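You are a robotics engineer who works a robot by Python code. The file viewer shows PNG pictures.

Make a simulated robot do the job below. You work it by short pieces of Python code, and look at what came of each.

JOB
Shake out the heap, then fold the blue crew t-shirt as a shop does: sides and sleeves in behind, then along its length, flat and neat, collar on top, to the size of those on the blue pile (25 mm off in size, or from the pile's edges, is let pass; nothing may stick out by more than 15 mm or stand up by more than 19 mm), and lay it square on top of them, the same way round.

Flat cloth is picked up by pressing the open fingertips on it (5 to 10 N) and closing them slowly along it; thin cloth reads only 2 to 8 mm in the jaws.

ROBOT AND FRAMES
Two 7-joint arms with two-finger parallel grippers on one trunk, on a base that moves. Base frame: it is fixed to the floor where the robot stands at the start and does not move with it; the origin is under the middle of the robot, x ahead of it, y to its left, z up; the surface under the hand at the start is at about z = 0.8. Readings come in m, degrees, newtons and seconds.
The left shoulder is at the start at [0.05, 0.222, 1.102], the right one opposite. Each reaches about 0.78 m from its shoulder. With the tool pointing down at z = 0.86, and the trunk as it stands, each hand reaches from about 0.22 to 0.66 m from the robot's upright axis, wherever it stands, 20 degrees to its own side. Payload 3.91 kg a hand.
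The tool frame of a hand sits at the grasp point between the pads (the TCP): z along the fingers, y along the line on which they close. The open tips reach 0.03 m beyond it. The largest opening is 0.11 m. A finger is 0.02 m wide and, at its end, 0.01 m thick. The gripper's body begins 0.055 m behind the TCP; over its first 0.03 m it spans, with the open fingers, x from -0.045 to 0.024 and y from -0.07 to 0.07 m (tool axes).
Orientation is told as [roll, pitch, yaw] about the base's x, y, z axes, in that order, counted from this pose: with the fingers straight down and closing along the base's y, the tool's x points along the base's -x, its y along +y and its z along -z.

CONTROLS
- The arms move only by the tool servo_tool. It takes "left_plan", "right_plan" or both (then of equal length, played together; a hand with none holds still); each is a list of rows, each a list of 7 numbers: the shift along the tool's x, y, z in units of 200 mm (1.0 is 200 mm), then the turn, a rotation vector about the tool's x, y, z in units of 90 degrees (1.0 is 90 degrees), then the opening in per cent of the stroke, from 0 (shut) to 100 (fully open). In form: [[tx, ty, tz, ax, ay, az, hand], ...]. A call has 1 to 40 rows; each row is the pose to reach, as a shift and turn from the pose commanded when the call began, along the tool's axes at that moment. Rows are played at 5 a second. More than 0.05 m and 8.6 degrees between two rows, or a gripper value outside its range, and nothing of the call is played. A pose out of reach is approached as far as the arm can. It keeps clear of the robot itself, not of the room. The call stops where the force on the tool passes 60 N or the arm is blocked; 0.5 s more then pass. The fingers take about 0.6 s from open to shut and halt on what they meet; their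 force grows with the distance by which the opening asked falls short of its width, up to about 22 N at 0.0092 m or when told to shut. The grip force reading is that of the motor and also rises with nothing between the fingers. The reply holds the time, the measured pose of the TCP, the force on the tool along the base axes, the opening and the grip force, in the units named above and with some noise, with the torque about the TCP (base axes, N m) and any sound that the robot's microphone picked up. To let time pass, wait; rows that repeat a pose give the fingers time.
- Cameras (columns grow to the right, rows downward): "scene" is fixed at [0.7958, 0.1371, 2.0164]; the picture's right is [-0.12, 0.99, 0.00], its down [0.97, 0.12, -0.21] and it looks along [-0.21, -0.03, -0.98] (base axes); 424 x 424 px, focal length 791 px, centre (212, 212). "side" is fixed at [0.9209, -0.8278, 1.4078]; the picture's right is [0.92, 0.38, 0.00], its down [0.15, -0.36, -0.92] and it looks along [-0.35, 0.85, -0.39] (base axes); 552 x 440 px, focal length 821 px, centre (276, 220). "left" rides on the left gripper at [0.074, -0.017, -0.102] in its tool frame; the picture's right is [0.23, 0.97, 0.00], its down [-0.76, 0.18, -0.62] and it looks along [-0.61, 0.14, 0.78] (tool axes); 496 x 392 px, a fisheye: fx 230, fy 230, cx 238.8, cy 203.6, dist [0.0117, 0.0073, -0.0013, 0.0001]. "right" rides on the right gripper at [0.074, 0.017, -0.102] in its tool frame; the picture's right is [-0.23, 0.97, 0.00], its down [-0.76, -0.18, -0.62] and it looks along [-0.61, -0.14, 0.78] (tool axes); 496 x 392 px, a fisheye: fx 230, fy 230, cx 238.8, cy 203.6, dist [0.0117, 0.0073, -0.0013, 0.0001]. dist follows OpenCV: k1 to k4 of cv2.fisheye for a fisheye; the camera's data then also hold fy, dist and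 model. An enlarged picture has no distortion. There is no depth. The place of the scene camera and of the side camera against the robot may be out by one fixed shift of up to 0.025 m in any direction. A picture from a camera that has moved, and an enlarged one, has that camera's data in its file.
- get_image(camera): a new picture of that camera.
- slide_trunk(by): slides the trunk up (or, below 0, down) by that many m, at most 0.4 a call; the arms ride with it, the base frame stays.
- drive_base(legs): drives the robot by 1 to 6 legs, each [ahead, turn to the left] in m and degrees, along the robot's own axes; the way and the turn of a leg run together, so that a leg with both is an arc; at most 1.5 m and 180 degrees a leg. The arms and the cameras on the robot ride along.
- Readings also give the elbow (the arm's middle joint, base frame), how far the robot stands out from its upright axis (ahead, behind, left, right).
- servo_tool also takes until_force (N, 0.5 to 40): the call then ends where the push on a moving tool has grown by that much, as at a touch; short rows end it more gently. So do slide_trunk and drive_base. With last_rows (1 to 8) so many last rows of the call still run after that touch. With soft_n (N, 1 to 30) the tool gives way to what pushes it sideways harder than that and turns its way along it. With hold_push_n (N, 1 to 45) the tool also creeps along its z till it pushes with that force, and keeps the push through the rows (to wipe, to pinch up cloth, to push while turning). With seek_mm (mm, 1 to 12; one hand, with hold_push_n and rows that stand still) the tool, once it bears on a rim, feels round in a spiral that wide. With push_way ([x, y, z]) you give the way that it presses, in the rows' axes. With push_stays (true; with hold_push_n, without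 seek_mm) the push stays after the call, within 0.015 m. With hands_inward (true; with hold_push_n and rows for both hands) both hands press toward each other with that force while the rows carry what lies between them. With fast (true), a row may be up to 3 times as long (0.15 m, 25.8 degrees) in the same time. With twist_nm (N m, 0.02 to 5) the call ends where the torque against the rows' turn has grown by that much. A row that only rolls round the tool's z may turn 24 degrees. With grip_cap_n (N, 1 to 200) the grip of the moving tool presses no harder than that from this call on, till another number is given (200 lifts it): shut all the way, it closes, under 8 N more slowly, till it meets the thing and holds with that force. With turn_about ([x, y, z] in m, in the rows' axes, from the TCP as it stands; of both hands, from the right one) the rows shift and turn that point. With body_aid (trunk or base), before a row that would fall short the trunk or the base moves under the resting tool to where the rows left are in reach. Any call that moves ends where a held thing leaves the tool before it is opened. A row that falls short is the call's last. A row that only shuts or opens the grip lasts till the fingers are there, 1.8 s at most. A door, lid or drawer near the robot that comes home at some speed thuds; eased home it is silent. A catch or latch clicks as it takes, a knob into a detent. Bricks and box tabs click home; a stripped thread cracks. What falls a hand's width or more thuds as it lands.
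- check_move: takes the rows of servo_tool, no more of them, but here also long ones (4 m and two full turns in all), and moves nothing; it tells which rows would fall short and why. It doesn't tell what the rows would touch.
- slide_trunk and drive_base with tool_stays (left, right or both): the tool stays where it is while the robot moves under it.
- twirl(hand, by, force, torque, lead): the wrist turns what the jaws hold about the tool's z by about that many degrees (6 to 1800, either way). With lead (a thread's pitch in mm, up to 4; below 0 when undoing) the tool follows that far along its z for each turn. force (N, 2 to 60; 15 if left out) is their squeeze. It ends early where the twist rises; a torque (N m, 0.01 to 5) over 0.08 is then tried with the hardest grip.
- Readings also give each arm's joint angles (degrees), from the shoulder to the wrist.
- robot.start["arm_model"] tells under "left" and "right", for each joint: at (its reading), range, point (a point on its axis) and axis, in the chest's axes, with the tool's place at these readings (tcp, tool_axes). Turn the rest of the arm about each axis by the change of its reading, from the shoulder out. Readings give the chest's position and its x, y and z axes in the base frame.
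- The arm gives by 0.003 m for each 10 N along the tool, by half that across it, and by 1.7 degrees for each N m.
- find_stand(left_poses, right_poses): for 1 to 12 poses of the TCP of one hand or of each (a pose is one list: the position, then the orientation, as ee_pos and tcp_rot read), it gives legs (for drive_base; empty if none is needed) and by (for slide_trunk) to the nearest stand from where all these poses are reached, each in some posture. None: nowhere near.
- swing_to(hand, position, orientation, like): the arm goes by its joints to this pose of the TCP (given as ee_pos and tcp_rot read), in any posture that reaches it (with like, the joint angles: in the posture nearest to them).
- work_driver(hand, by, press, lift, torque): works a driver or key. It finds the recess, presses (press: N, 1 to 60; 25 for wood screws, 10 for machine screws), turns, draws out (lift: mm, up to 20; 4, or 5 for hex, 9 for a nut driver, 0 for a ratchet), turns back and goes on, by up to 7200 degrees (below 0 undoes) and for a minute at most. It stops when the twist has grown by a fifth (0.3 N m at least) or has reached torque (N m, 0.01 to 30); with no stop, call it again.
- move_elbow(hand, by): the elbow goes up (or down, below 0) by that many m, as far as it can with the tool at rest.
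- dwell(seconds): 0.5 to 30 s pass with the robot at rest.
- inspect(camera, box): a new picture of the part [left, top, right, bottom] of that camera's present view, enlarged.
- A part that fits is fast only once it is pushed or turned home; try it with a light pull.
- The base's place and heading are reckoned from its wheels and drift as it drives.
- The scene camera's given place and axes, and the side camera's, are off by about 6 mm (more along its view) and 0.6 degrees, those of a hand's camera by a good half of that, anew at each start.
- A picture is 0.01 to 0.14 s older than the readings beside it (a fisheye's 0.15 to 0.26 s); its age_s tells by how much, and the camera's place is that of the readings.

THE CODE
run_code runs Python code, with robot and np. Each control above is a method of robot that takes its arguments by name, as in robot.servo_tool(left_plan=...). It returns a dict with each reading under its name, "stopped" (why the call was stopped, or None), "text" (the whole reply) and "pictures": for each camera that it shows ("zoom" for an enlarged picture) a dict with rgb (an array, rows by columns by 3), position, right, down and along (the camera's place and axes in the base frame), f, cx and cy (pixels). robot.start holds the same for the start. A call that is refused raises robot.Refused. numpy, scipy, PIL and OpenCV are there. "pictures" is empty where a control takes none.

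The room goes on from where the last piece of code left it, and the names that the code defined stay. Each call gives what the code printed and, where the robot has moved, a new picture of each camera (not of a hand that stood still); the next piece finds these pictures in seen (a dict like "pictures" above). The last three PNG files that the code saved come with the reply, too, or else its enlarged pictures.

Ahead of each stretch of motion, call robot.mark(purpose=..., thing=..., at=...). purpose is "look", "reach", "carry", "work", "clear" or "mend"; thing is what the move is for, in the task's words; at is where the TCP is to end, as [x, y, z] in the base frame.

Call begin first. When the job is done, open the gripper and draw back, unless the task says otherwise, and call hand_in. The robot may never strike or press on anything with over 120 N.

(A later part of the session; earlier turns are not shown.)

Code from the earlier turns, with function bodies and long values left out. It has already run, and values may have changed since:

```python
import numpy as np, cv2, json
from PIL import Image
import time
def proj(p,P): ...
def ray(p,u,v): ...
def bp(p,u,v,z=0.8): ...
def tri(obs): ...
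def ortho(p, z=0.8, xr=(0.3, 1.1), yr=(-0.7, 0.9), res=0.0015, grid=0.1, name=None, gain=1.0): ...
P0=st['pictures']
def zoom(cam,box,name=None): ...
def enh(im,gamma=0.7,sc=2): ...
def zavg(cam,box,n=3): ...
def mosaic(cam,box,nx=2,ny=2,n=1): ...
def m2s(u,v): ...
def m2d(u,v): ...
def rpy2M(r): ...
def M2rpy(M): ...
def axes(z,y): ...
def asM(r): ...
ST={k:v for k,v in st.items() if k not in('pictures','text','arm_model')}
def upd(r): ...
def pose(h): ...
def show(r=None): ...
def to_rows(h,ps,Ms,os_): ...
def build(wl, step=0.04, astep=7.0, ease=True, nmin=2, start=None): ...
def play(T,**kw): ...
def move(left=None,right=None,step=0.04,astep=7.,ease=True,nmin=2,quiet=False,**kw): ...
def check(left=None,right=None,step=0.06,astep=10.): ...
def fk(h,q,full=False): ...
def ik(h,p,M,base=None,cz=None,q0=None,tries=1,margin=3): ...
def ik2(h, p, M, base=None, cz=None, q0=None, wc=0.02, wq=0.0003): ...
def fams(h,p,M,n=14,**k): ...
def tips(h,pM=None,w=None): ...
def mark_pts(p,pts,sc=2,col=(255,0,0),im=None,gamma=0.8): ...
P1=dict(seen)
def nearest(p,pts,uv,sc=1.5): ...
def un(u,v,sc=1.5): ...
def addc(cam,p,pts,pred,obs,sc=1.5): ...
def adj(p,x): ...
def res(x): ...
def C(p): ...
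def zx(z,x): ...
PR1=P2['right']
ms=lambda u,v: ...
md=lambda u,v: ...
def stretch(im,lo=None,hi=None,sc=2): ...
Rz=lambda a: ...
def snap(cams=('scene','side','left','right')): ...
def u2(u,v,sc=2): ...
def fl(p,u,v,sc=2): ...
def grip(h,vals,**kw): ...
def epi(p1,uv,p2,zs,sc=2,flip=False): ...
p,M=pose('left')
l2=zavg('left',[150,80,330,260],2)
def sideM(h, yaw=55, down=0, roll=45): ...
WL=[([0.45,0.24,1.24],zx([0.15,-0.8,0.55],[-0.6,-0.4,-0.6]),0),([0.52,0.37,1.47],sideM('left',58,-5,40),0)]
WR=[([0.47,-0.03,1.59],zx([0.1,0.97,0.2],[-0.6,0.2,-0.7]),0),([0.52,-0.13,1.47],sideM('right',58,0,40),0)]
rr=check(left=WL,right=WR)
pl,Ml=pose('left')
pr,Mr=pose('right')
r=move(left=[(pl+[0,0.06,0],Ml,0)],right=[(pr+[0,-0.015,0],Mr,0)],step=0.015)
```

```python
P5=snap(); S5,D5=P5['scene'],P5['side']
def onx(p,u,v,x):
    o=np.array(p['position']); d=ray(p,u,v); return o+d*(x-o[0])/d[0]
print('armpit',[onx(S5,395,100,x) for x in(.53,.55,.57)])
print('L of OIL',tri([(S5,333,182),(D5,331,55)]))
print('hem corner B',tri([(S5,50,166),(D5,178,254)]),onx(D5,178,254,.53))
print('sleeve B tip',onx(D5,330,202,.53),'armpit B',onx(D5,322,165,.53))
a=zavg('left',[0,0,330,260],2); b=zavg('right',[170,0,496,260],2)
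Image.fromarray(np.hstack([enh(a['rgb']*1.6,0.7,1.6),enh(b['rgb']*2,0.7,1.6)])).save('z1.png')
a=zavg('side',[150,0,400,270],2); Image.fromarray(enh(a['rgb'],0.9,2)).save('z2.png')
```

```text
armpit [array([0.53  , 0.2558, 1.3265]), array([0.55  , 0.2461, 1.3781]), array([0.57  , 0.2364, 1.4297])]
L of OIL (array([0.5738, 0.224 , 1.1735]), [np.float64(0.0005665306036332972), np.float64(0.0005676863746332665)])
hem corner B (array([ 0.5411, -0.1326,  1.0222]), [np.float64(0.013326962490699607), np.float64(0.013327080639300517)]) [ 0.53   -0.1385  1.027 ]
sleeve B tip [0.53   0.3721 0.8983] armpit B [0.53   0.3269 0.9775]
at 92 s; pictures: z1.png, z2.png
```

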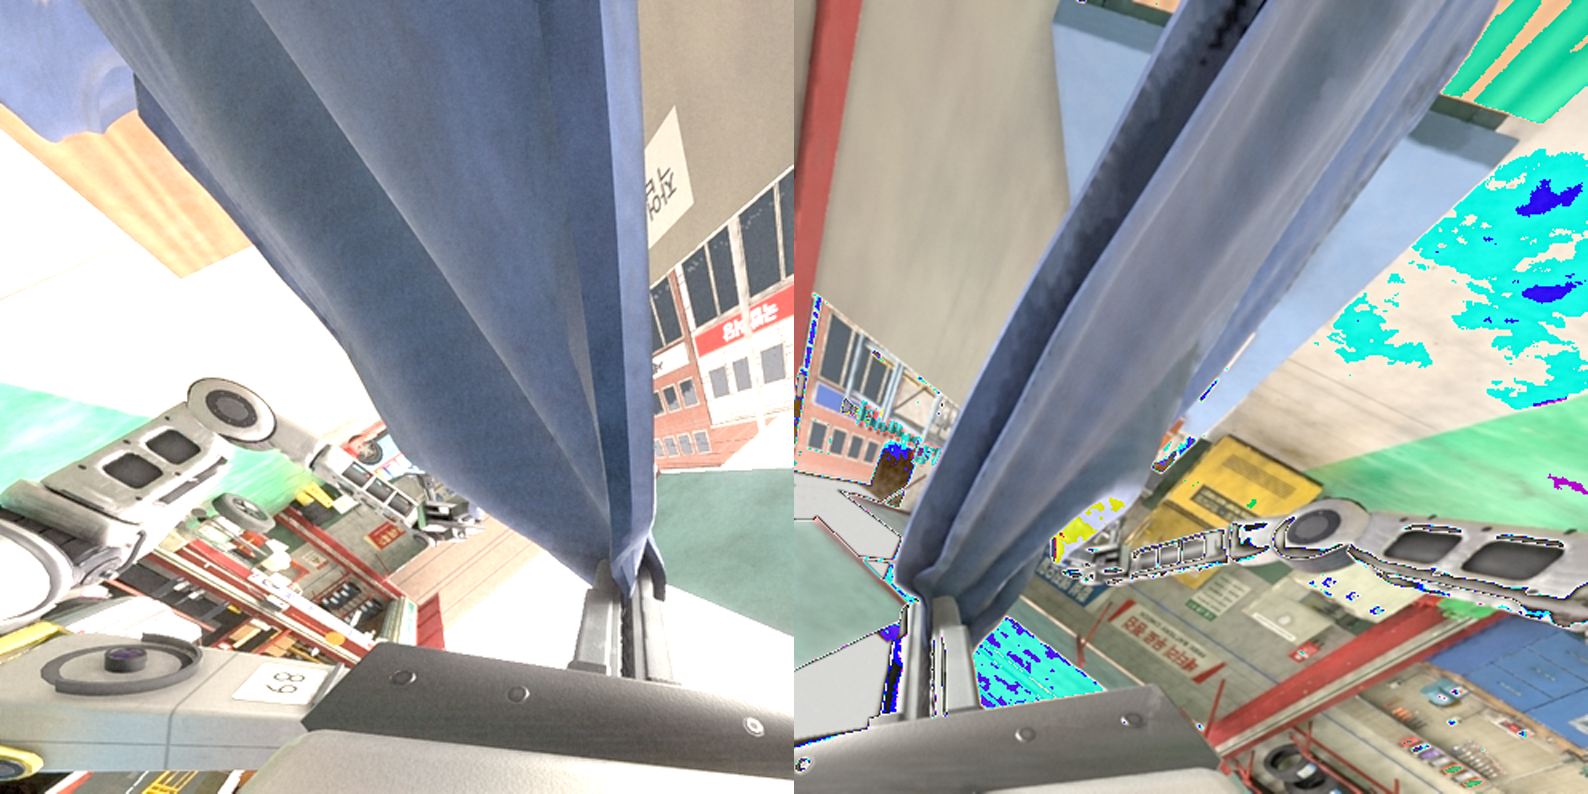

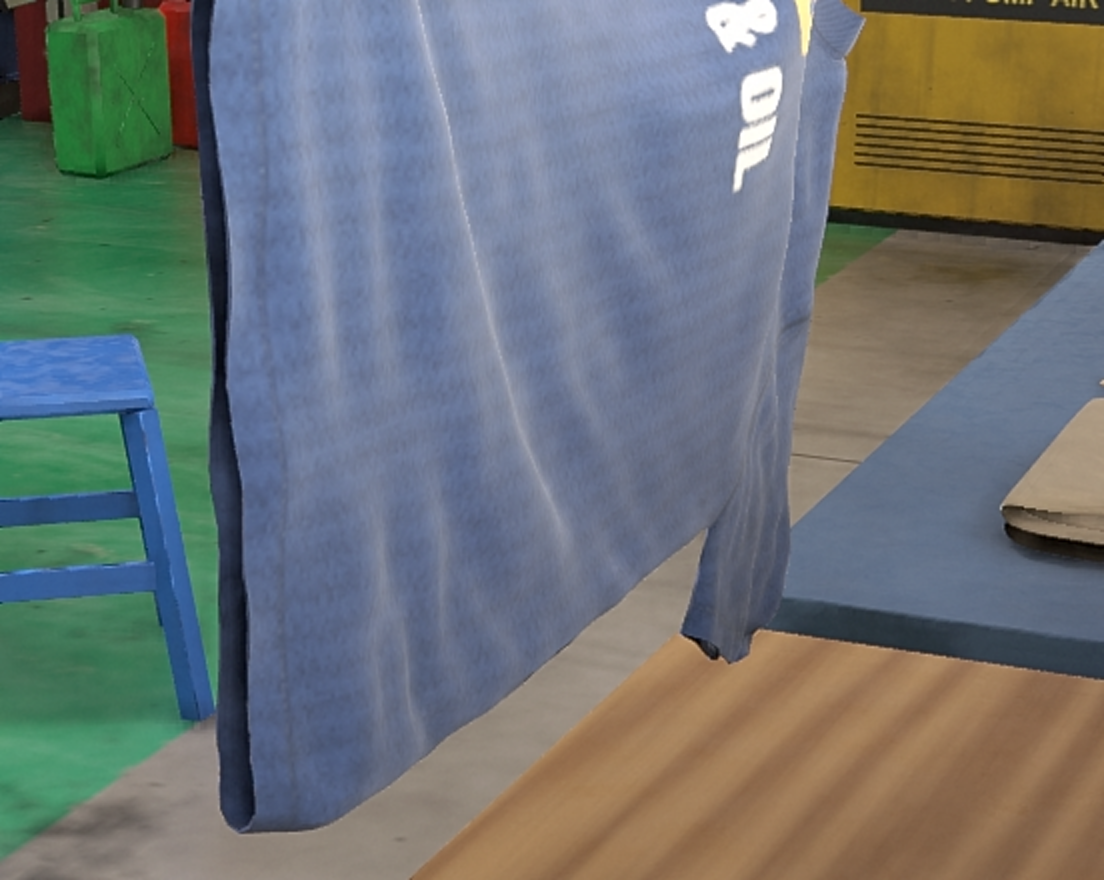

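```python
kw=dict(z=0.853,xr=(0.36,0.80),yr=(-0.58,-0.06),res=0.0007,grid=0.05)
a=ortho(PR1,gain=1.5,**kw); b=ortho(P0['right'],gain=1.5,**kw); c=ortho(C(P0['scene']),gain=1.2,**kw); d=ortho(P0['left'],gain=1.3,**kw)
Image.fromarray(np.vstack([np.hstack([a,b]),np.hstack([c,d])])).save('z1.png')
```

```text
at 92 s; pictures: z1.png
```

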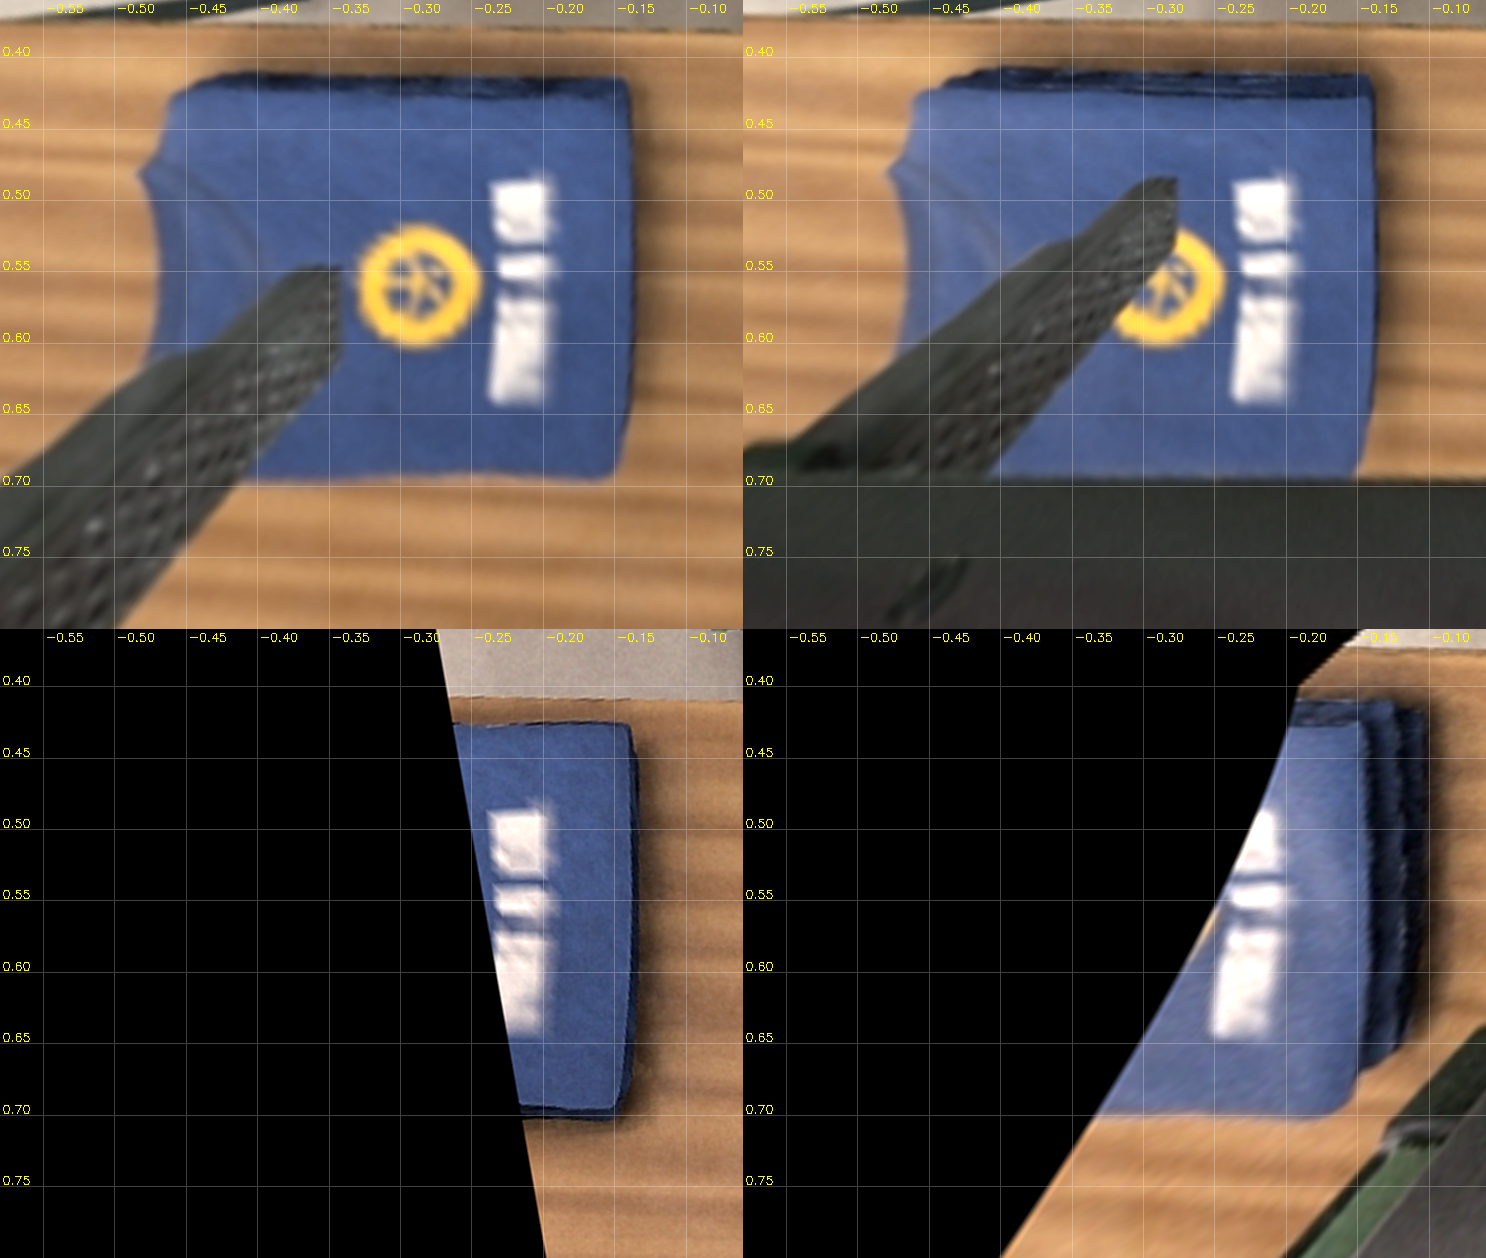

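```python
def ony(p,u,v,y):
    o=np.array(p['position']); d=ray(p,u,v); return o+d*(y-o[1])/d[1]
Dc=C(P0['side'])
for y in(-0.06,-0.1,0.1):
    print(y,'low trunk',[np.round(ony(Dc,u,v,y),3) for u,v in[(0,290),(25,330),(55,385)]])
    print(y,'high trunk',[np.round(ony(Dc,u,v,y),3) for u,v in[(0,218),(24,300),(38,360),(62,420)]])
print('yellow end low',tri([(C(P0['scene']),142,7),(Dc,35,370)]))
print('yellow end L low',tri([(C(P0['scene']),261,19),(P1['left'],402,31)]),'knee L',tri([(C(P0['scene']),255,85),(P1['left'],345,36)]))
print('thigh',[ony(P1['left'],u,v,0.1) for u,v in[(350,38),(402,31),(440,27)]])
a=zavg('side',[0,200,160,440],2); b=zavg('scene',[100,0,320,120],1)
Image.fromarray(enh(a['rgb'],0.9,1.5)).save('z1.png')
Image.fromarray(enh(P1['left']['rgb'][0:130,300:496],0.8,5)).save('z2.png')
```

```text
-0.06 low trunk [array([ 0.207, -0.06 ,  0.881]), array([ 0.241, -0.06 ,  0.826]), array([ 0.28 , -0.06 ,  0.747])]
-0.06 high trunk [array([ 0.225, -0.06 ,  0.989]), array([ 0.246, -0.06 ,  0.873]), array([ 0.256, -0.06 ,  0.782]), array([ 0.285, -0.06 ,  0.69 ])]
-0.1 low trunk [array([ 0.245, -0.1  ,  0.908]), array([ 0.276, -0.1  ,  0.856]), array([ 0.313, -0.1  ,  0.781])]
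-0.1 high trunk [array([ 0.261, -0.1  ,  1.011]), array([ 0.281, -0.1  ,  0.901]), array([ 0.291, -0.1  ,  0.814]), array([ 0.318, -0.1  ,  0.727])]
0.1 low trunk [array([0.058, 0.1  , 0.772]), array([0.098, 0.1  , 0.706]), array([0.146, 0.1  , 0.611])]
0.1 high trunk [array([0.079, 0.1  , 0.903]), array([0.105, 0.1  , 0.764]), array([0.117, 0.1  , 0.653]), array([0.151, 0.1  , 0.542])]
yellow end low (array([ 0.2256, -0.0676,  0.7742]), [np.float64(0.026297952976250327), np.float64(0.026298334884967016)])
yellow end L low (array([0.1068, 0.1243, 0.5889]), [np.float64(0.0009959039168548236), np.float64(0.0009953990967071233)]) knee L (array([0.1353, 0.1294, 0.3014]), [np.float64(0.002677552086326751), np.float64(0.0026774252927140936)])
thigh [array([0.2382, 0.1   , 0.5597]), array([0.1827, 0.1   , 0.6953]), array([0.1399, 0.1   , 0.7607])]
at 92 s; pictures: z1.png, z2.png
```

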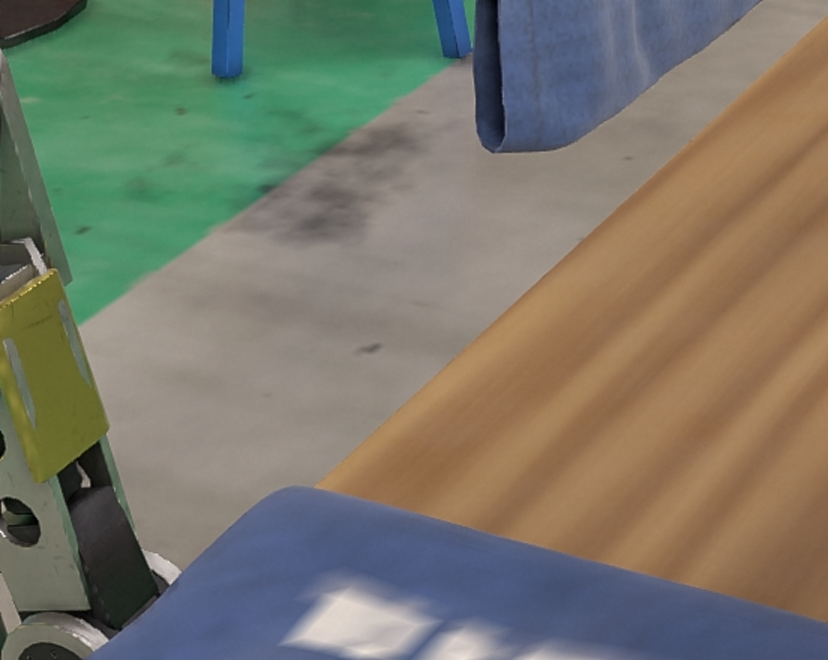

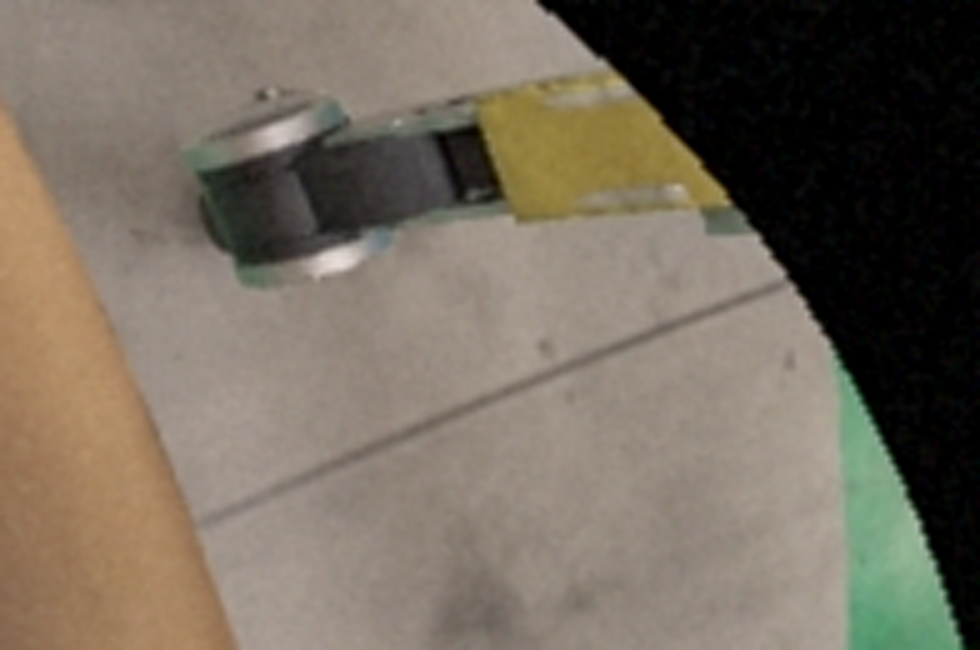

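```python
yc=0.235; hs=0.303
def pair(x,z,yaw,down,roll,hs=hs,yc=yc,dxl=0):
    return {'left':([x+dxl,yc+hs,z],sideM('left',yaw,down,roll)),'right':([x,yc-hs,z],sideM('right',yaw,down,roll))}
q={h:None for h in('left','right')}
for bx,cz,a in [(0,1.222,(0.42,1.47,50,0,20)),(0.05,1.07,(0.38,1.31,45,0,0)),(0.05,1.07,(0.50,1.19,50,10,-10)),(0.23,1.07,(0.68,1.19,50,10,-10)),(0.23,1.07,(0.79,1.05,55,20,-20)),(0.23,1.07,(0.87,0.95,55,25,-10)),(0.23,1.07,(0.84,0.90,60,35,45)),(0.23,1.07,(0.775,0.845,70,45,90))]:
    pp=pair(*a)
    for h in pp:
        q[h],e=ik2(h,*pp[h],base=[bx,yc,0],cz=cz,q0=q[h]); print(a,h,np.round(q[h]),round(e,4),np.round(fk(h,q[h],True)[2][3]+[bx,yc,cz],2))
def simlegs(legs,s=None):
    x,y,h=ST['robot x, y, heading'] if s is None else s
    for a,t in legs:
        for _ in range(100):
            h+=t/200; x+=a/100*np.cos(np.radians(h)); y+=a/100*np.sin(np.radians(h)); h+=t/200
    return np.round([x,y,h],3)
print(simlegs([[0,78],[0.237,0],[0,-78]]),simlegs([[-0.1,50],[0.34,0],[0,-50]]),simlegs([[-0.12,-60],[-0.12,60]]))
```

```text
(0.42, 1.47, 50, 0, 20) left [ 74.  59.  -5.  97. 109. -72. -27.] 0.0 [0.2  0.71 1.2 ]
(0.42, 1.47, 50, 0, 20) right [ 74.  56.  -3.  97. 106. -75. -26.] 0.0 [ 0.21 -0.23  1.19]
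(0.38, 1.31, 45, 0, 0) left [ 57.  70.  16. 114. 112. -71.   6.] 0.0 [0.19 0.74 1.03]
(0.38, 1.31, 45, 0, 0) right [ 58.  70.  16. 114. 112. -72.   6.] 0.0 [ 0.19 -0.27  1.03]
(0.5, 1.19, 50, 10, -10) left [ 47.  61.   4. 105. 109. -70.  -8.] 0.0 [0.22 0.72 0.99]
(0.5, 1.19, 50, 10, -10) right [ 47.  61.   4. 105. 109. -70.  -8.] 0.0 [ 0.22 -0.25  0.99]
(0.68, 1.19, 50, 10, -10) left [ 47.  62.   4. 105. 109. -70.  -8.] 0.0 [0.4  0.72 0.99]
(0.68, 1.19, 50, 10, -10) right [ 47.  62.   4. 105. 109. -70.  -8.] 0.0 [ 0.4  -0.25  0.99]
(0.79, 1.05, 55, 20, -20) left [ 51.  51. -16.  82. 105. -72. -23.] 0.0 [0.44 0.69 0.96]
(0.79, 1.05, 55, 20, -20) right [ 51.  51. -16.  82. 105. -72. -23.] 0.0 [ 0.44 -0.22  0.96]
(0.87, 0.95, 55, 25, -10) left [ 59.  38. -23.  54.  98. -73. -52.] 0.0 [0.49 0.63 0.96]
(0.87, 0.95, 55, 25, -10) right [ 59.  38. -24.  54.  98. -73. -52.] 0.0 [ 0.49 -0.16  0.96]
(0.84, 0.9, 60, 35, 45) left [  56.   42.  -31.   58.   99.  -75. -108.] 0.0 [0.48 0.65 0.96]
(0.84, 0.9, 60, 35, 45) right [  56.   42.  -32.   58.   99.  -75. -108.] 0.0 [ 0.48 -0.18  0.96]
(0.775, 0.845, 70, 45, 90) left [  48.   49.  -35.   70.   99.  -79. -155.] 0.0 [0.44 0.67 0.95]
(0.775, 0.845, 70, 45, 90) right [  48.   49.  -35.   70.   99.  -79. -155.] 0.0 [ 0.44 -0.2   0.95]
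[ 0.052  0.234 -0.   ] [0.133 0.222 0.   ] [-0.196  0.117  0.   ]
at 92 s; pictures: none, as the robot has not moved
```

```python
robot.mark(purpose='work',thing='blue crew t-shirt (shake it out)',at=[0.46,0.30,1.49])
pp=pair(0.46,1.49,52,0,15,hs=0.300,yc=0.002)
r=move(left=[(*pp['left'],0)],right=[(*pp['right'],0)],quiet=True)
offs=np.array([[0.02,0,0.06],[-0.02,0,-0.05],[0.03,0,0.06],[-0.02,0,-0.05],[0.02,0,0.05],[0,0,0],[0,0,0]])
T={h:([pose(h)[0]+o for o in offs],[pose(h)[1]]*len(offs),[0]*len(offs)) for h in('left','right')}
r=play(T,fast=True); show(r); time.sleep(2.5)
```

```text
left joints allow a turn about the tool's z of: [140.0, -200.0] | right joints allow a turn about the tool's z of: [200.0, -140.0]
left [0.4601, 0.302, 1.4902] [89.7, -74.8, -142.1] F [0.1, -1.4, 0.8] w 0.0031 g 6.0 q [82.4, 40.2, 2.0, 84.7, 93.0, -87.8, -26.5]
right [0.4606, -0.2975, 1.49] [-89.8, -74.9, 141.8] F [-0.3, -2.0, -0.6] w 0.0034 g 3.0 q [82.2, 38.3, 3.5, 85.6, 90.7, -88.8, -25.6]
t 96.7 base [0.0023, 0.0023, -0.0] chest [0.0001, 0.0, 1.2223]
at 97 s; pictures: scene, right, left, side
```

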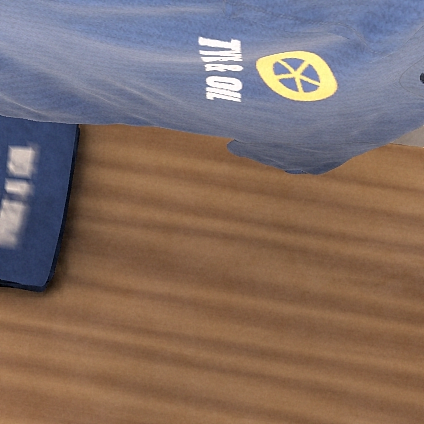

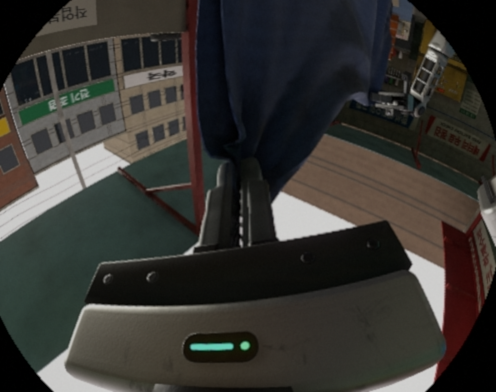

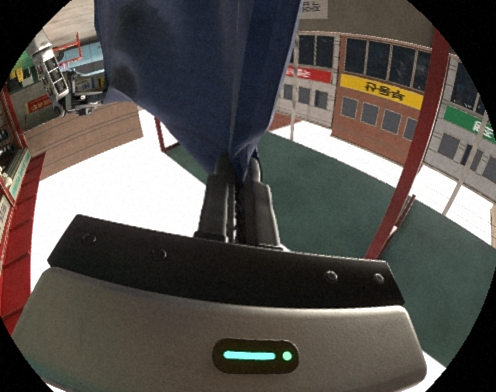

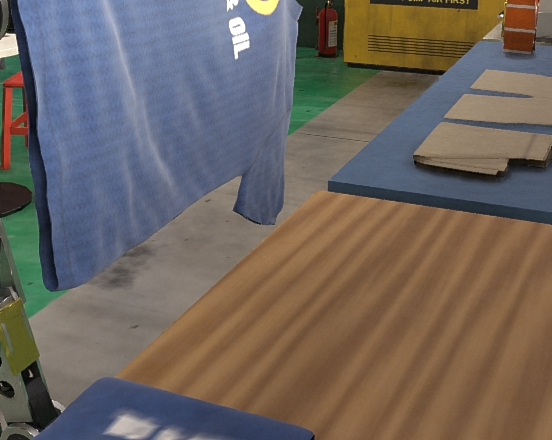

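```python
P5=snap()
a=zavg('left',[60,20,320,280],2); b=zavg('right',[170,20,430,280],2)
Image.fromarray(np.hstack([enh(a['rgb']*1.6,0.7,1.6),enh(b['rgb']*2.,0.7,1.6)])).save('z1.png')
Image.fromarray(np.hstack([enh(P5['scene']['rgb'][:300],0.9,1.7),enh(P5['side']['rgb'][:300,:400],0.9,1.7)])).save('z2.png')
S5,D5=P5['scene'],P5['side']
print('hem B',onx(D5,53,290,.48),'armpit B',onx(D5,240,178,.48),'sleeve',onx(D5,234,210,.48),onx(D5,272,224,.48),'collar',onx(D5,298,18,.48))
```

```text
hem B [ 0.48   -0.285   1.0455] armpit B [0.48   0.1286 1.0158] sleeve [0.48   0.1074 0.9766] [0.48   0.2423 0.9022] collar [0.48   0.3455 1.1987]
at 99 s; pictures: z1.png, z2.png
```

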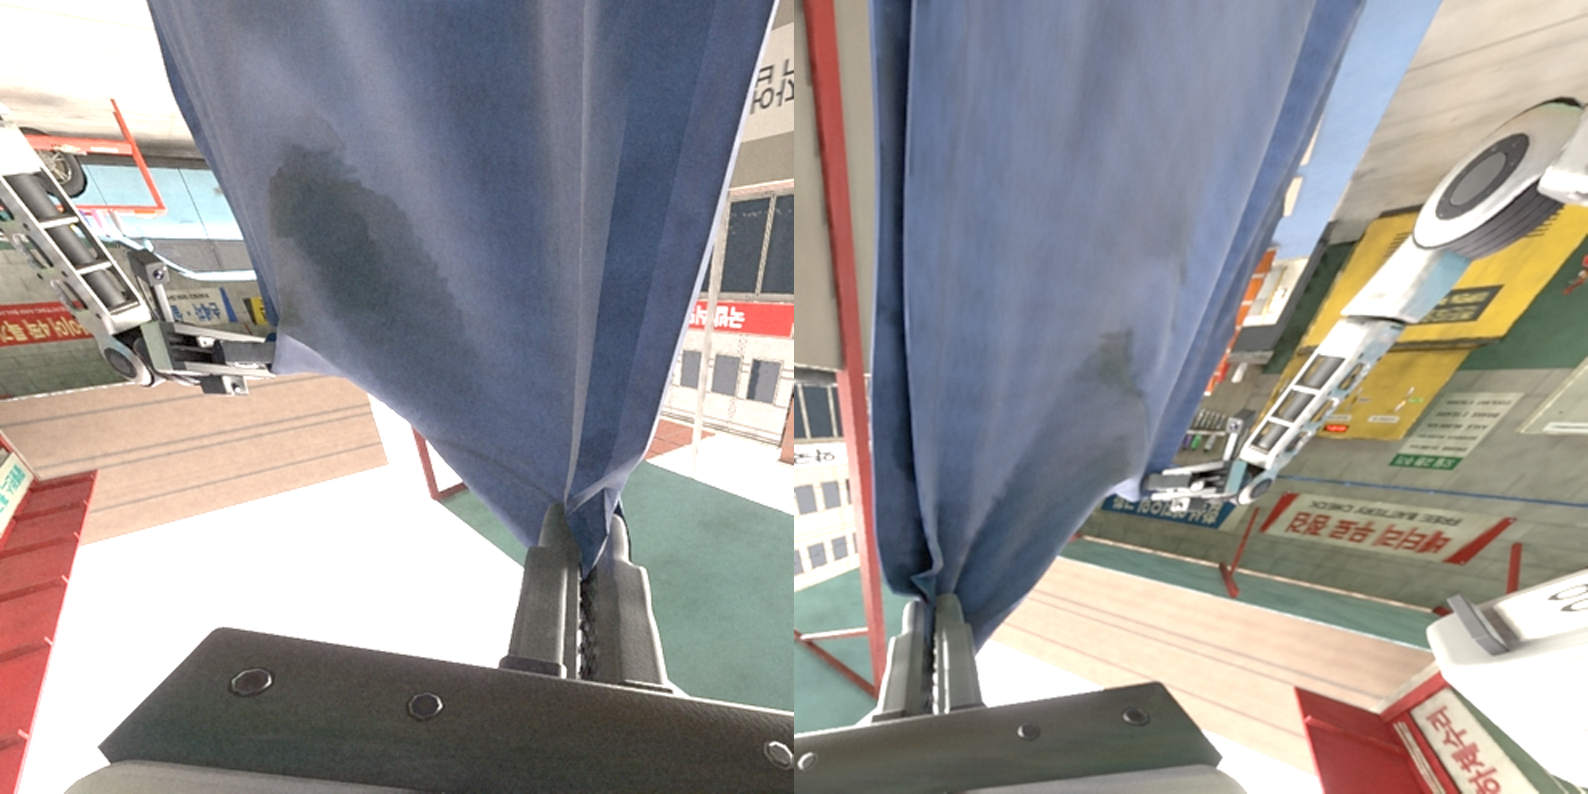

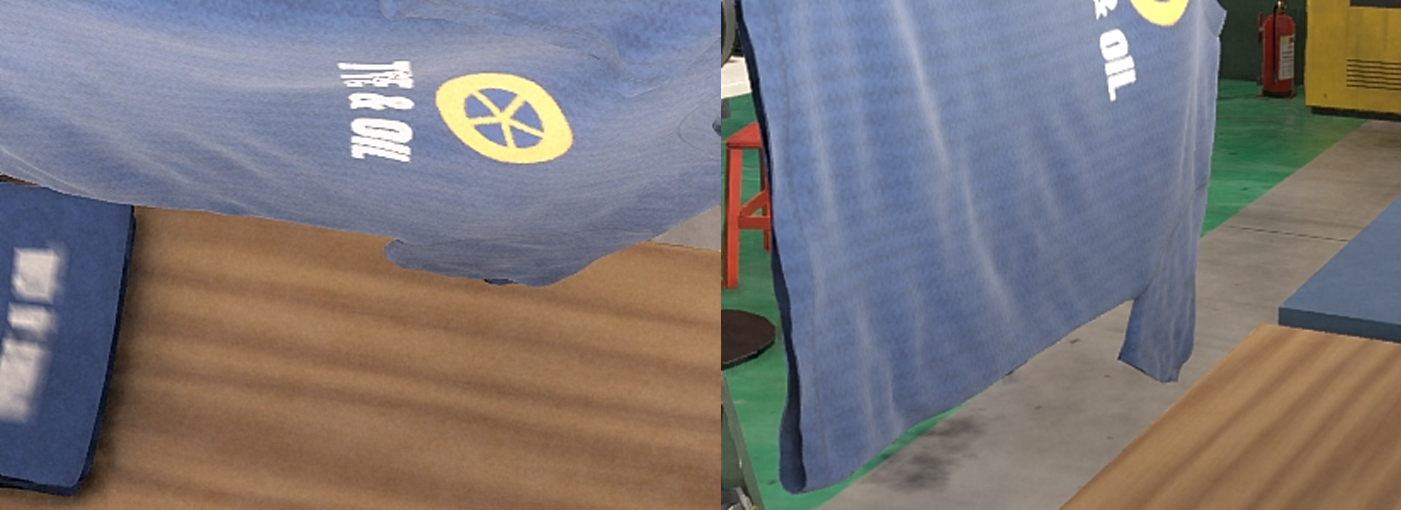

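```python
robot.mark(purpose='carry',thing='blue crew t-shirt (to the free part of the table)',at=[0.38,0.535,1.31])
r=upd(robot.drive_base(legs=[[0,75],[0.24,0],[0,-75]])); show(r)
```

```text
left [0.5188, 0.532, 1.4897] [89.0, -74.8, -141.8] F [-1.4, -2.2, 0.1] w 0.0031 g 6.2 q [82.5, 40.2, 2.0, 84.6, 93.1, -88.0, -26.5]
right [0.5167, -0.068, 1.4898] [-89.5, -74.9, 141.4] F [-0.9, -1.0, -1.5] w 0.0034 g 2.5 q [82.3, 38.4, 3.5, 85.5, 90.8, -88.9, -25.6]
t 107.4 base [0.0544, 0.2285, -0.3] chest [0.0576, 0.2321, 1.2223]
at 108 s; pictures: scene, right, left, side
```

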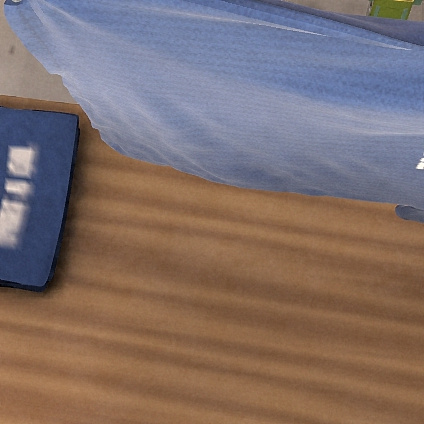

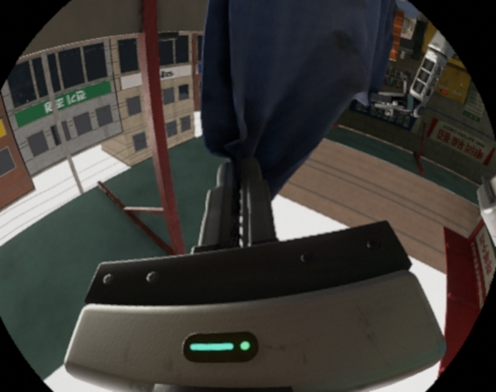

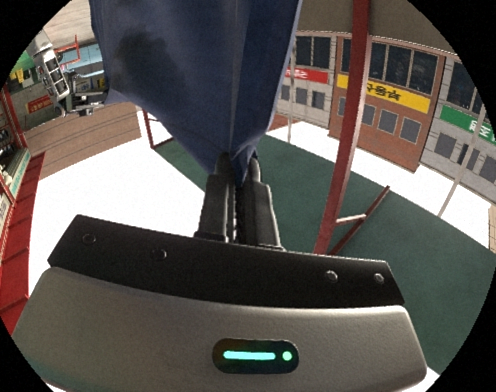

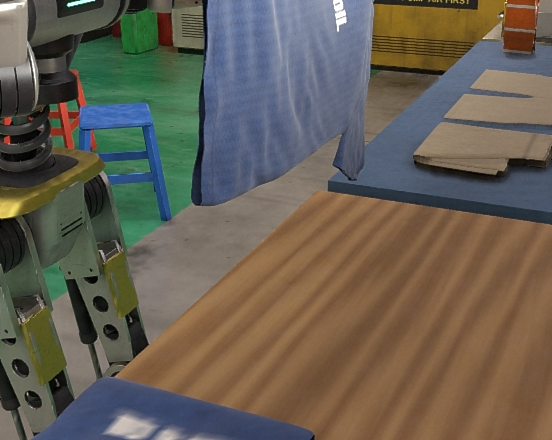

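```python
D6=C(seen['side'])
for uv,ys in[((103,165),(.30,.34,.38)),((75,187),(.19,.23,.27)),((20,217),(.08,.12,.16)),((135,310),(.36,.39)),((62,375),(.10,.13))]:
    print(uv,[np.round(ony(D6,*uv,y),3) for y in ys])
a=zavg('side',[0,100,200,440],1); Image.fromarray(enh(a['rgb'],0.9,1.8)).save('z1.png')
```

```text
(103, 165) [array([0.14 , 0.3  , 0.935]), array([0.112, 0.34 , 0.918]), array([0.084, 0.38 , 0.902])]
(75, 187) [array([0.159, 0.19 , 0.935]), array([0.129, 0.23 , 0.917]), array([0.099, 0.27 , 0.899])]
(20, 217) [array([0.136, 0.08 , 0.922]), array([0.101, 0.12 , 0.901]), array([0.067, 0.16 , 0.88 ])]
(135, 310) [array([0.143, 0.36 , 0.619]), array([0.123, 0.39 , 0.599])]
(62, 375) [array([0.163, 0.1  , 0.635]), array([0.138, 0.13 , 0.61 ])]
at 111 s; pictures: z1.png
```

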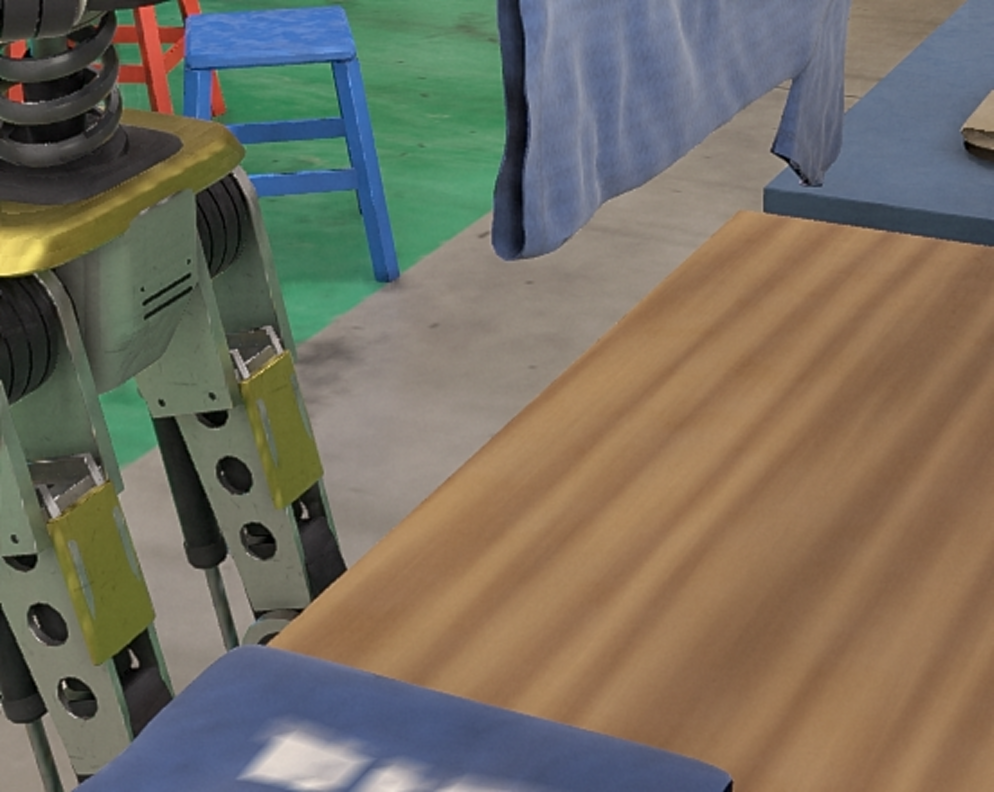

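```python
yc=0.232; hs=0.301
def PW(*a,o=0,**k):
    pp=pair(*a,hs=hs,yc=yc,**k); return (*pp['left'],o),(*pp['right'],o)
def mv2(ws,chk=True,**kw):
    WL=[w[0] for w in ws]; WR=[w[1] for w in ws]
    if chk:
        rr=check(left=WL,right=WR)
        if 'short' in rr['text']: return rr
    return move(left=WL,right=WR,**kw)
robot.mark(purpose='work',thing='blue crew t-shirt (lay it face down on the table)',at=[0.87,0.533,0.95])
r=mv2([PW(0.35,1.465,50,0,0)],step=0.03,quiet=True)
r=upd(robot.slide_trunk(by=-0.14)); show(r)
r=mv2([PW(0.42,1.28,50,5,-10),PW(0.52,1.21,50,10,-20)],step=0.025)
```

```text
3 rows: every row is in reach
left [0.3502, 0.5323, 1.3254] [-132.3, -89.9, 82.6] F [-0.4, -2.5, 0.7] w 0.0031 g 6.2 q [71.1, 52.3, 22.6, 114.4, 106.0, -93.5, 14.3]
right [0.3499, -0.0692, 1.3254] [155.1, -89.9, -105.1] F [-0.2, -1.9, -1.2] w 0.0034 g 2.7 q [72.6, 49.4, 22.6, 114.1, 104.5, -95.7, 14.5]
t 115.2 base [0.0544, 0.2284, -0.3] chest [0.0575, 0.2319, 1.0818]
4 rows: every row is in reach
left joints allow a turn about the tool's z of: [170.0, -170.0] | right joints allow a turn about the tool's z of: [170.0, -170.0]
left [0.5201, 0.5324, 1.2092] [-63.0, -67.7, 14.3] F [-1.8, -1.5, 0.0] w 0.0031 g 6.0 q [54.7, 43.1, 12.2, 101.7, 93.6, -88.5, 5.5]
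right [0.5201, -0.069, 1.2087] [62.4, -67.9, -14.3] F [0.1, -1.5, -1.7] w 0.0034 g 2.7 q [55.9, 39.9, 13.2, 101.7, 90.8, -91.0, 5.4]
t 117.9 base [0.0544, 0.2284, -0.3] chest [0.0575, 0.2319, 1.0813]
at 118 s; pictures: scene, right, left, side
```

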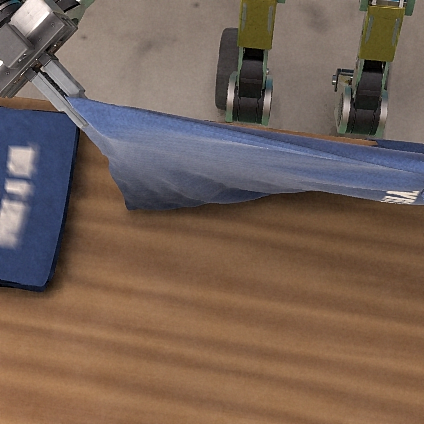

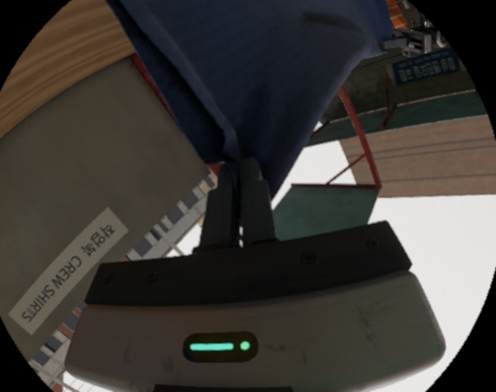

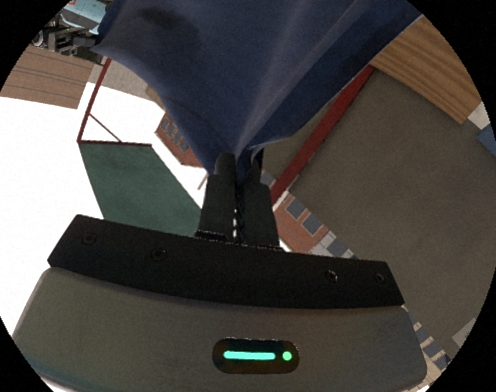

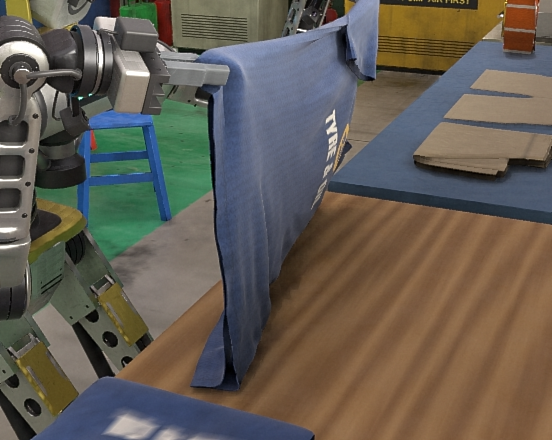

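```python
r=upd(robot.drive_base(legs=[[0.17,0.3]])); show(r)
```

```text
left [0.6894, 0.5338, 1.2092] [-63.0, -67.7, 14.5] F [-0.2, -0.2, 0.5] w 0.0031 g 5.9 q [54.7, 43.1, 12.3, 101.7, 93.6, -88.5, 5.5]
right [0.6916, -0.0676, 1.2088] [62.3, -67.9, -14.1] F [0.0, -1.4, -1.0] w 0.0034 g 2.7 q [55.9, 39.9, 13.2, 101.7, 90.8, -91.0, 5.5]
t 121.4 base [0.2277, 0.2289, -0.2] chest [0.2282, 0.2316, 1.0813]
at 121 s; pictures: scene, right, left, side
```

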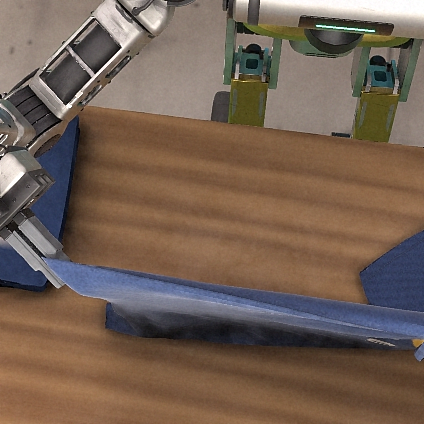

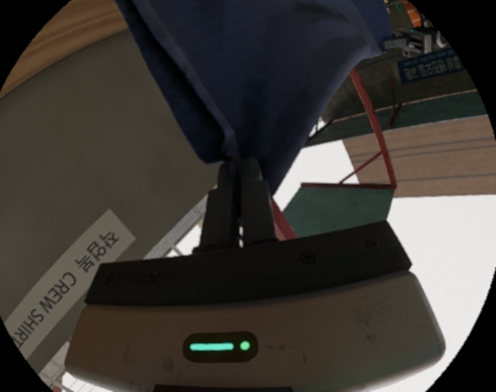

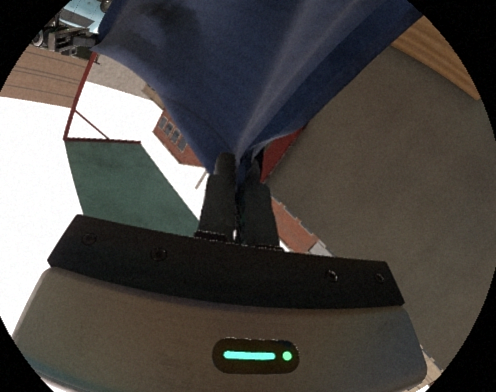

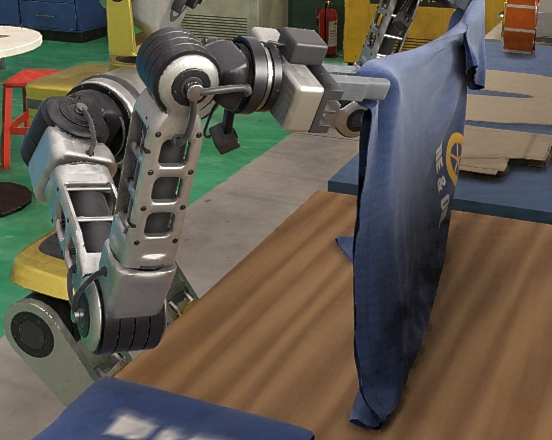

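```python
robot.mark(purpose='mend',thing='blue crew t-shirt (slid too far in: lift it and lay it nearer the edge)',at=[0.53,0.533,1.21])
r=mv2([PW(0.66,1.33,55,0,-10),PW(0.56,1.43,62,0,0),PW(0.405,1.43,68,0,0)],step=0.03)
time.sleep(2.5)
```

```text
8 rows: every row is in reach
left joints allow a turn about the tool's z of: [200.0, -160.0] | right joints allow a turn about the tool's z of: [170.0, -200.0]
left [0.4043, 0.5329, 1.4294] [77.9, -89.8, -145.7] F [0.8, -3.4, 0.4] w 0.0031 g 6.3 q [110.3, 51.0, 5.2, 92.4, 120.8, -100.9, 23.5]
right [0.4038, -0.0691, 1.4296] [-83.5, -89.7, 151.4] F [1.1, -2.5, -1.4] w 0.0034 g 2.8 q [110.0, 51.6, 4.5, 92.4, 121.6, -100.0, 22.8]
t 125.3 base [0.2272, 0.23, -0.1] chest [0.2283, 0.2317, 1.082]
at 125 s; pictures: scene, right, left, side
```

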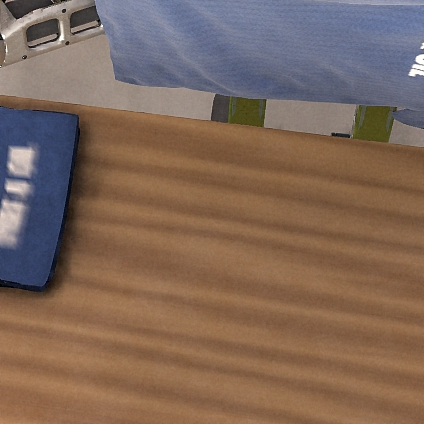

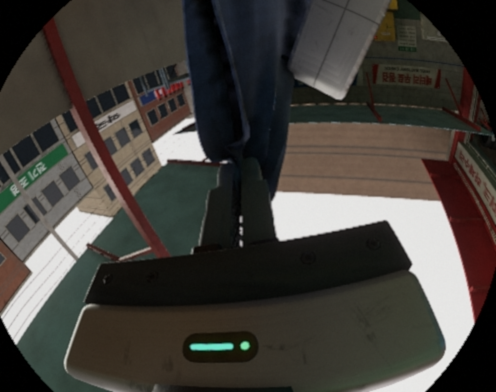

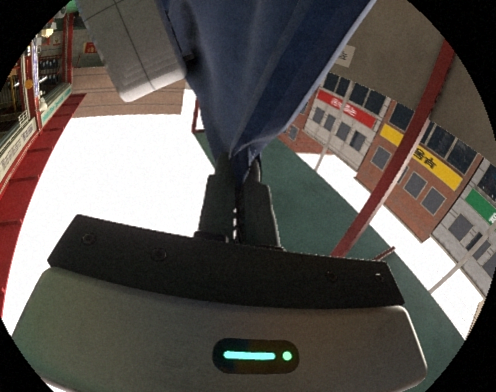

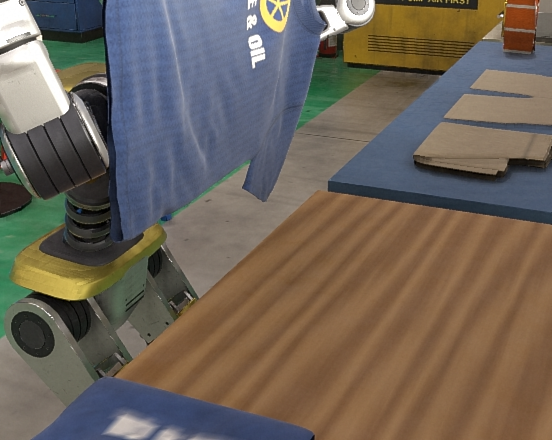

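```python
robot.mark(purpose='work',thing='blue crew t-shirt (lay it face down on the table)',at=[0.80,0.533,0.98])
r=mv2([PW(0.435,1.35,65,0,-5),PW(0.52,1.235,58,8,-15),PW(0.67,1.09,55,15,-25),PW(0.79,0.99,55,22,-30)],step=0.028)
time.sleep(1)
```

```text
10 rows: every row is in reach
STOPPED: stopped in row 18 (right hand): the arm was blocked (forearm on something outside); the commanded pose is now the measured one
left joints allow a turn about the tool's z of: [170.0, -170.0] | right joints allow a turn about the tool's z of: [190.0, -170.0] | the right forearm leant on something, up to 65 N | hardest press of base, trunk or arm so far: 63 N | stops so far: 1 | stopped in row 18 (right hand): the arm was blocked (forearm on something outside); the commanded pose is now the measured one
left [0.6659, 0.5315, 1.0944] [-58.2, -61.8, 6.1] F [-1.0, 0.0, -1.2] w 0.0031 g 5.7 q [32.9, 35.8, 25.1, 110.1, 94.8, -94.5, -0.8]
right [0.6642, -0.0693, 1.1111] [56.4, -61.9, -4.6] F [0.1, -1.5, -1.2] w 0.0034 g 2.7 q [35.3, 39.3, 22.7, 109.5, 96.6, -93.1, 0.9]
t 130.4 base [0.2274, 0.2298, -0.1] chest [0.2287, 0.2316, 1.0813]
at 130 s; hardest press of base, trunk or arm so far: 63 N; pictures: scene, right, left, side
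```

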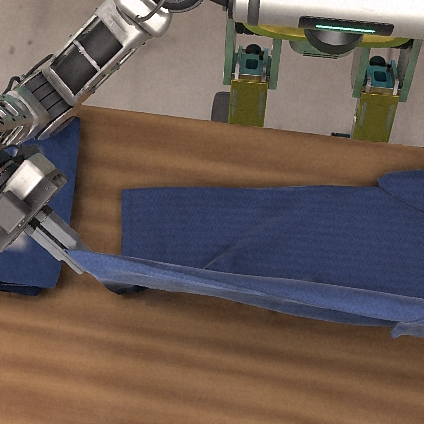

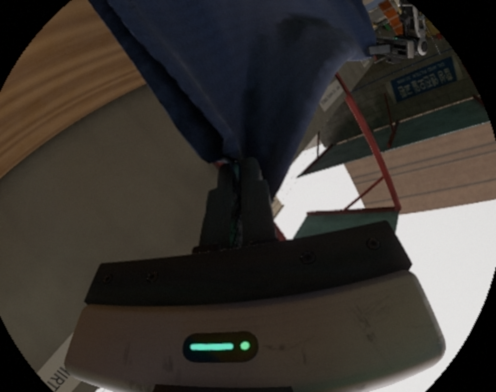

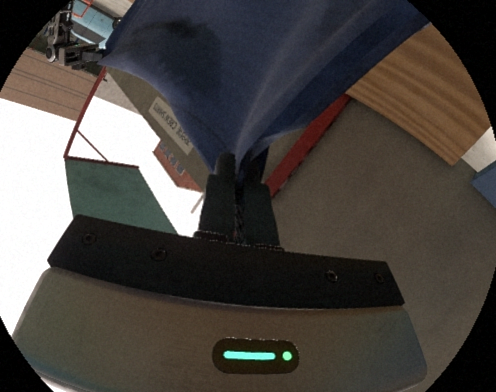

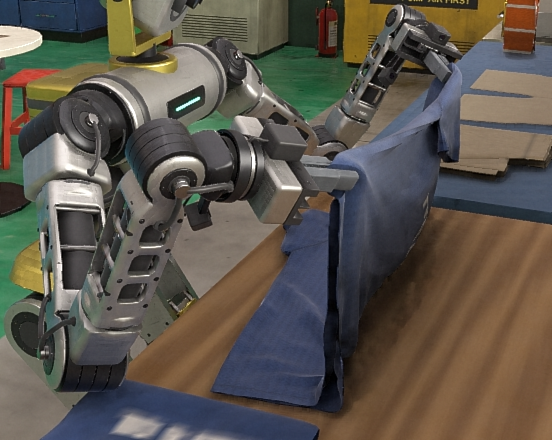

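```python
print(ST['left_elbow'],ST['right_elbow'])
robot.mark(purpose='mend',thing='right elbow (leant on the blue pile: raise the elbows clear)',at=[0.664,-0.069,1.111])
r=upd(robot.move_elbow(hand='right',by=0.17)); show(r); print(ST['left_elbow'],ST['right_elbow'])
r=upd(robot.move_elbow(hand='left',by=0.15)); show(r); print(ST['left_elbow'],ST['right_elbow'])
```

```text
[0.423, 0.634, 0.893] [0.423, -0.186, 0.908]
the right forearm leant on something, up to 4 N | hardest press of base, trunk or arm so far: 63 N | stops so far: 1
left [0.6659, 0.5317, 1.094] [-58.2, -61.7, 6.1] F [-1.2, -2.1, -0.1] w 0.0031 g 5.9 q [32.8, 35.8, 25.2, 110.1, 94.8, -94.5, -0.9]
right [0.6642, -0.0693, 1.1108] [56.6, -61.8, -4.8] F [-0.9, -1.0, -0.6] w 0.0034 g 2.8 q [-17.3, 87.2, 34.6, 109.5, 143.5, -48.3, -25.3]
t 133.0 base [0.2272, 0.23, -0.1] chest [0.2286, 0.2317, 1.0817]
[0.423, 0.634, 0.893] [0.292, -0.289, 1.074]
hardest press of base, trunk or arm so far: 63 N | stops so far: 1
left [0.6659, 0.5321, 1.0936] [-58.2, -61.7, 6.1] F [-0.5, -1.9, 0.2] w 0.0031 g 6.0 q [0.3, 80.8, 18.5, 110.0, 136.4, -50.7, -22.2]
right [0.664, -0.0695, 1.111] [56.6, -61.9, -4.8] F [-0.8, -1.0, -0.9] w 0.0034 g 2.8 q [-17.0, 87.2, 34.5, 109.5, 143.4, -48.4, -25.2]
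t 134.8 base [0.2272, 0.23, -0.1] chest [0.2286, 0.2315, 1.081]
[0.299, 0.748, 1.04] [0.292, -0.289, 1.0729]
at 135 s; hardest press of base, trunk or arm so far: 63 N; pictures: scene, side
```

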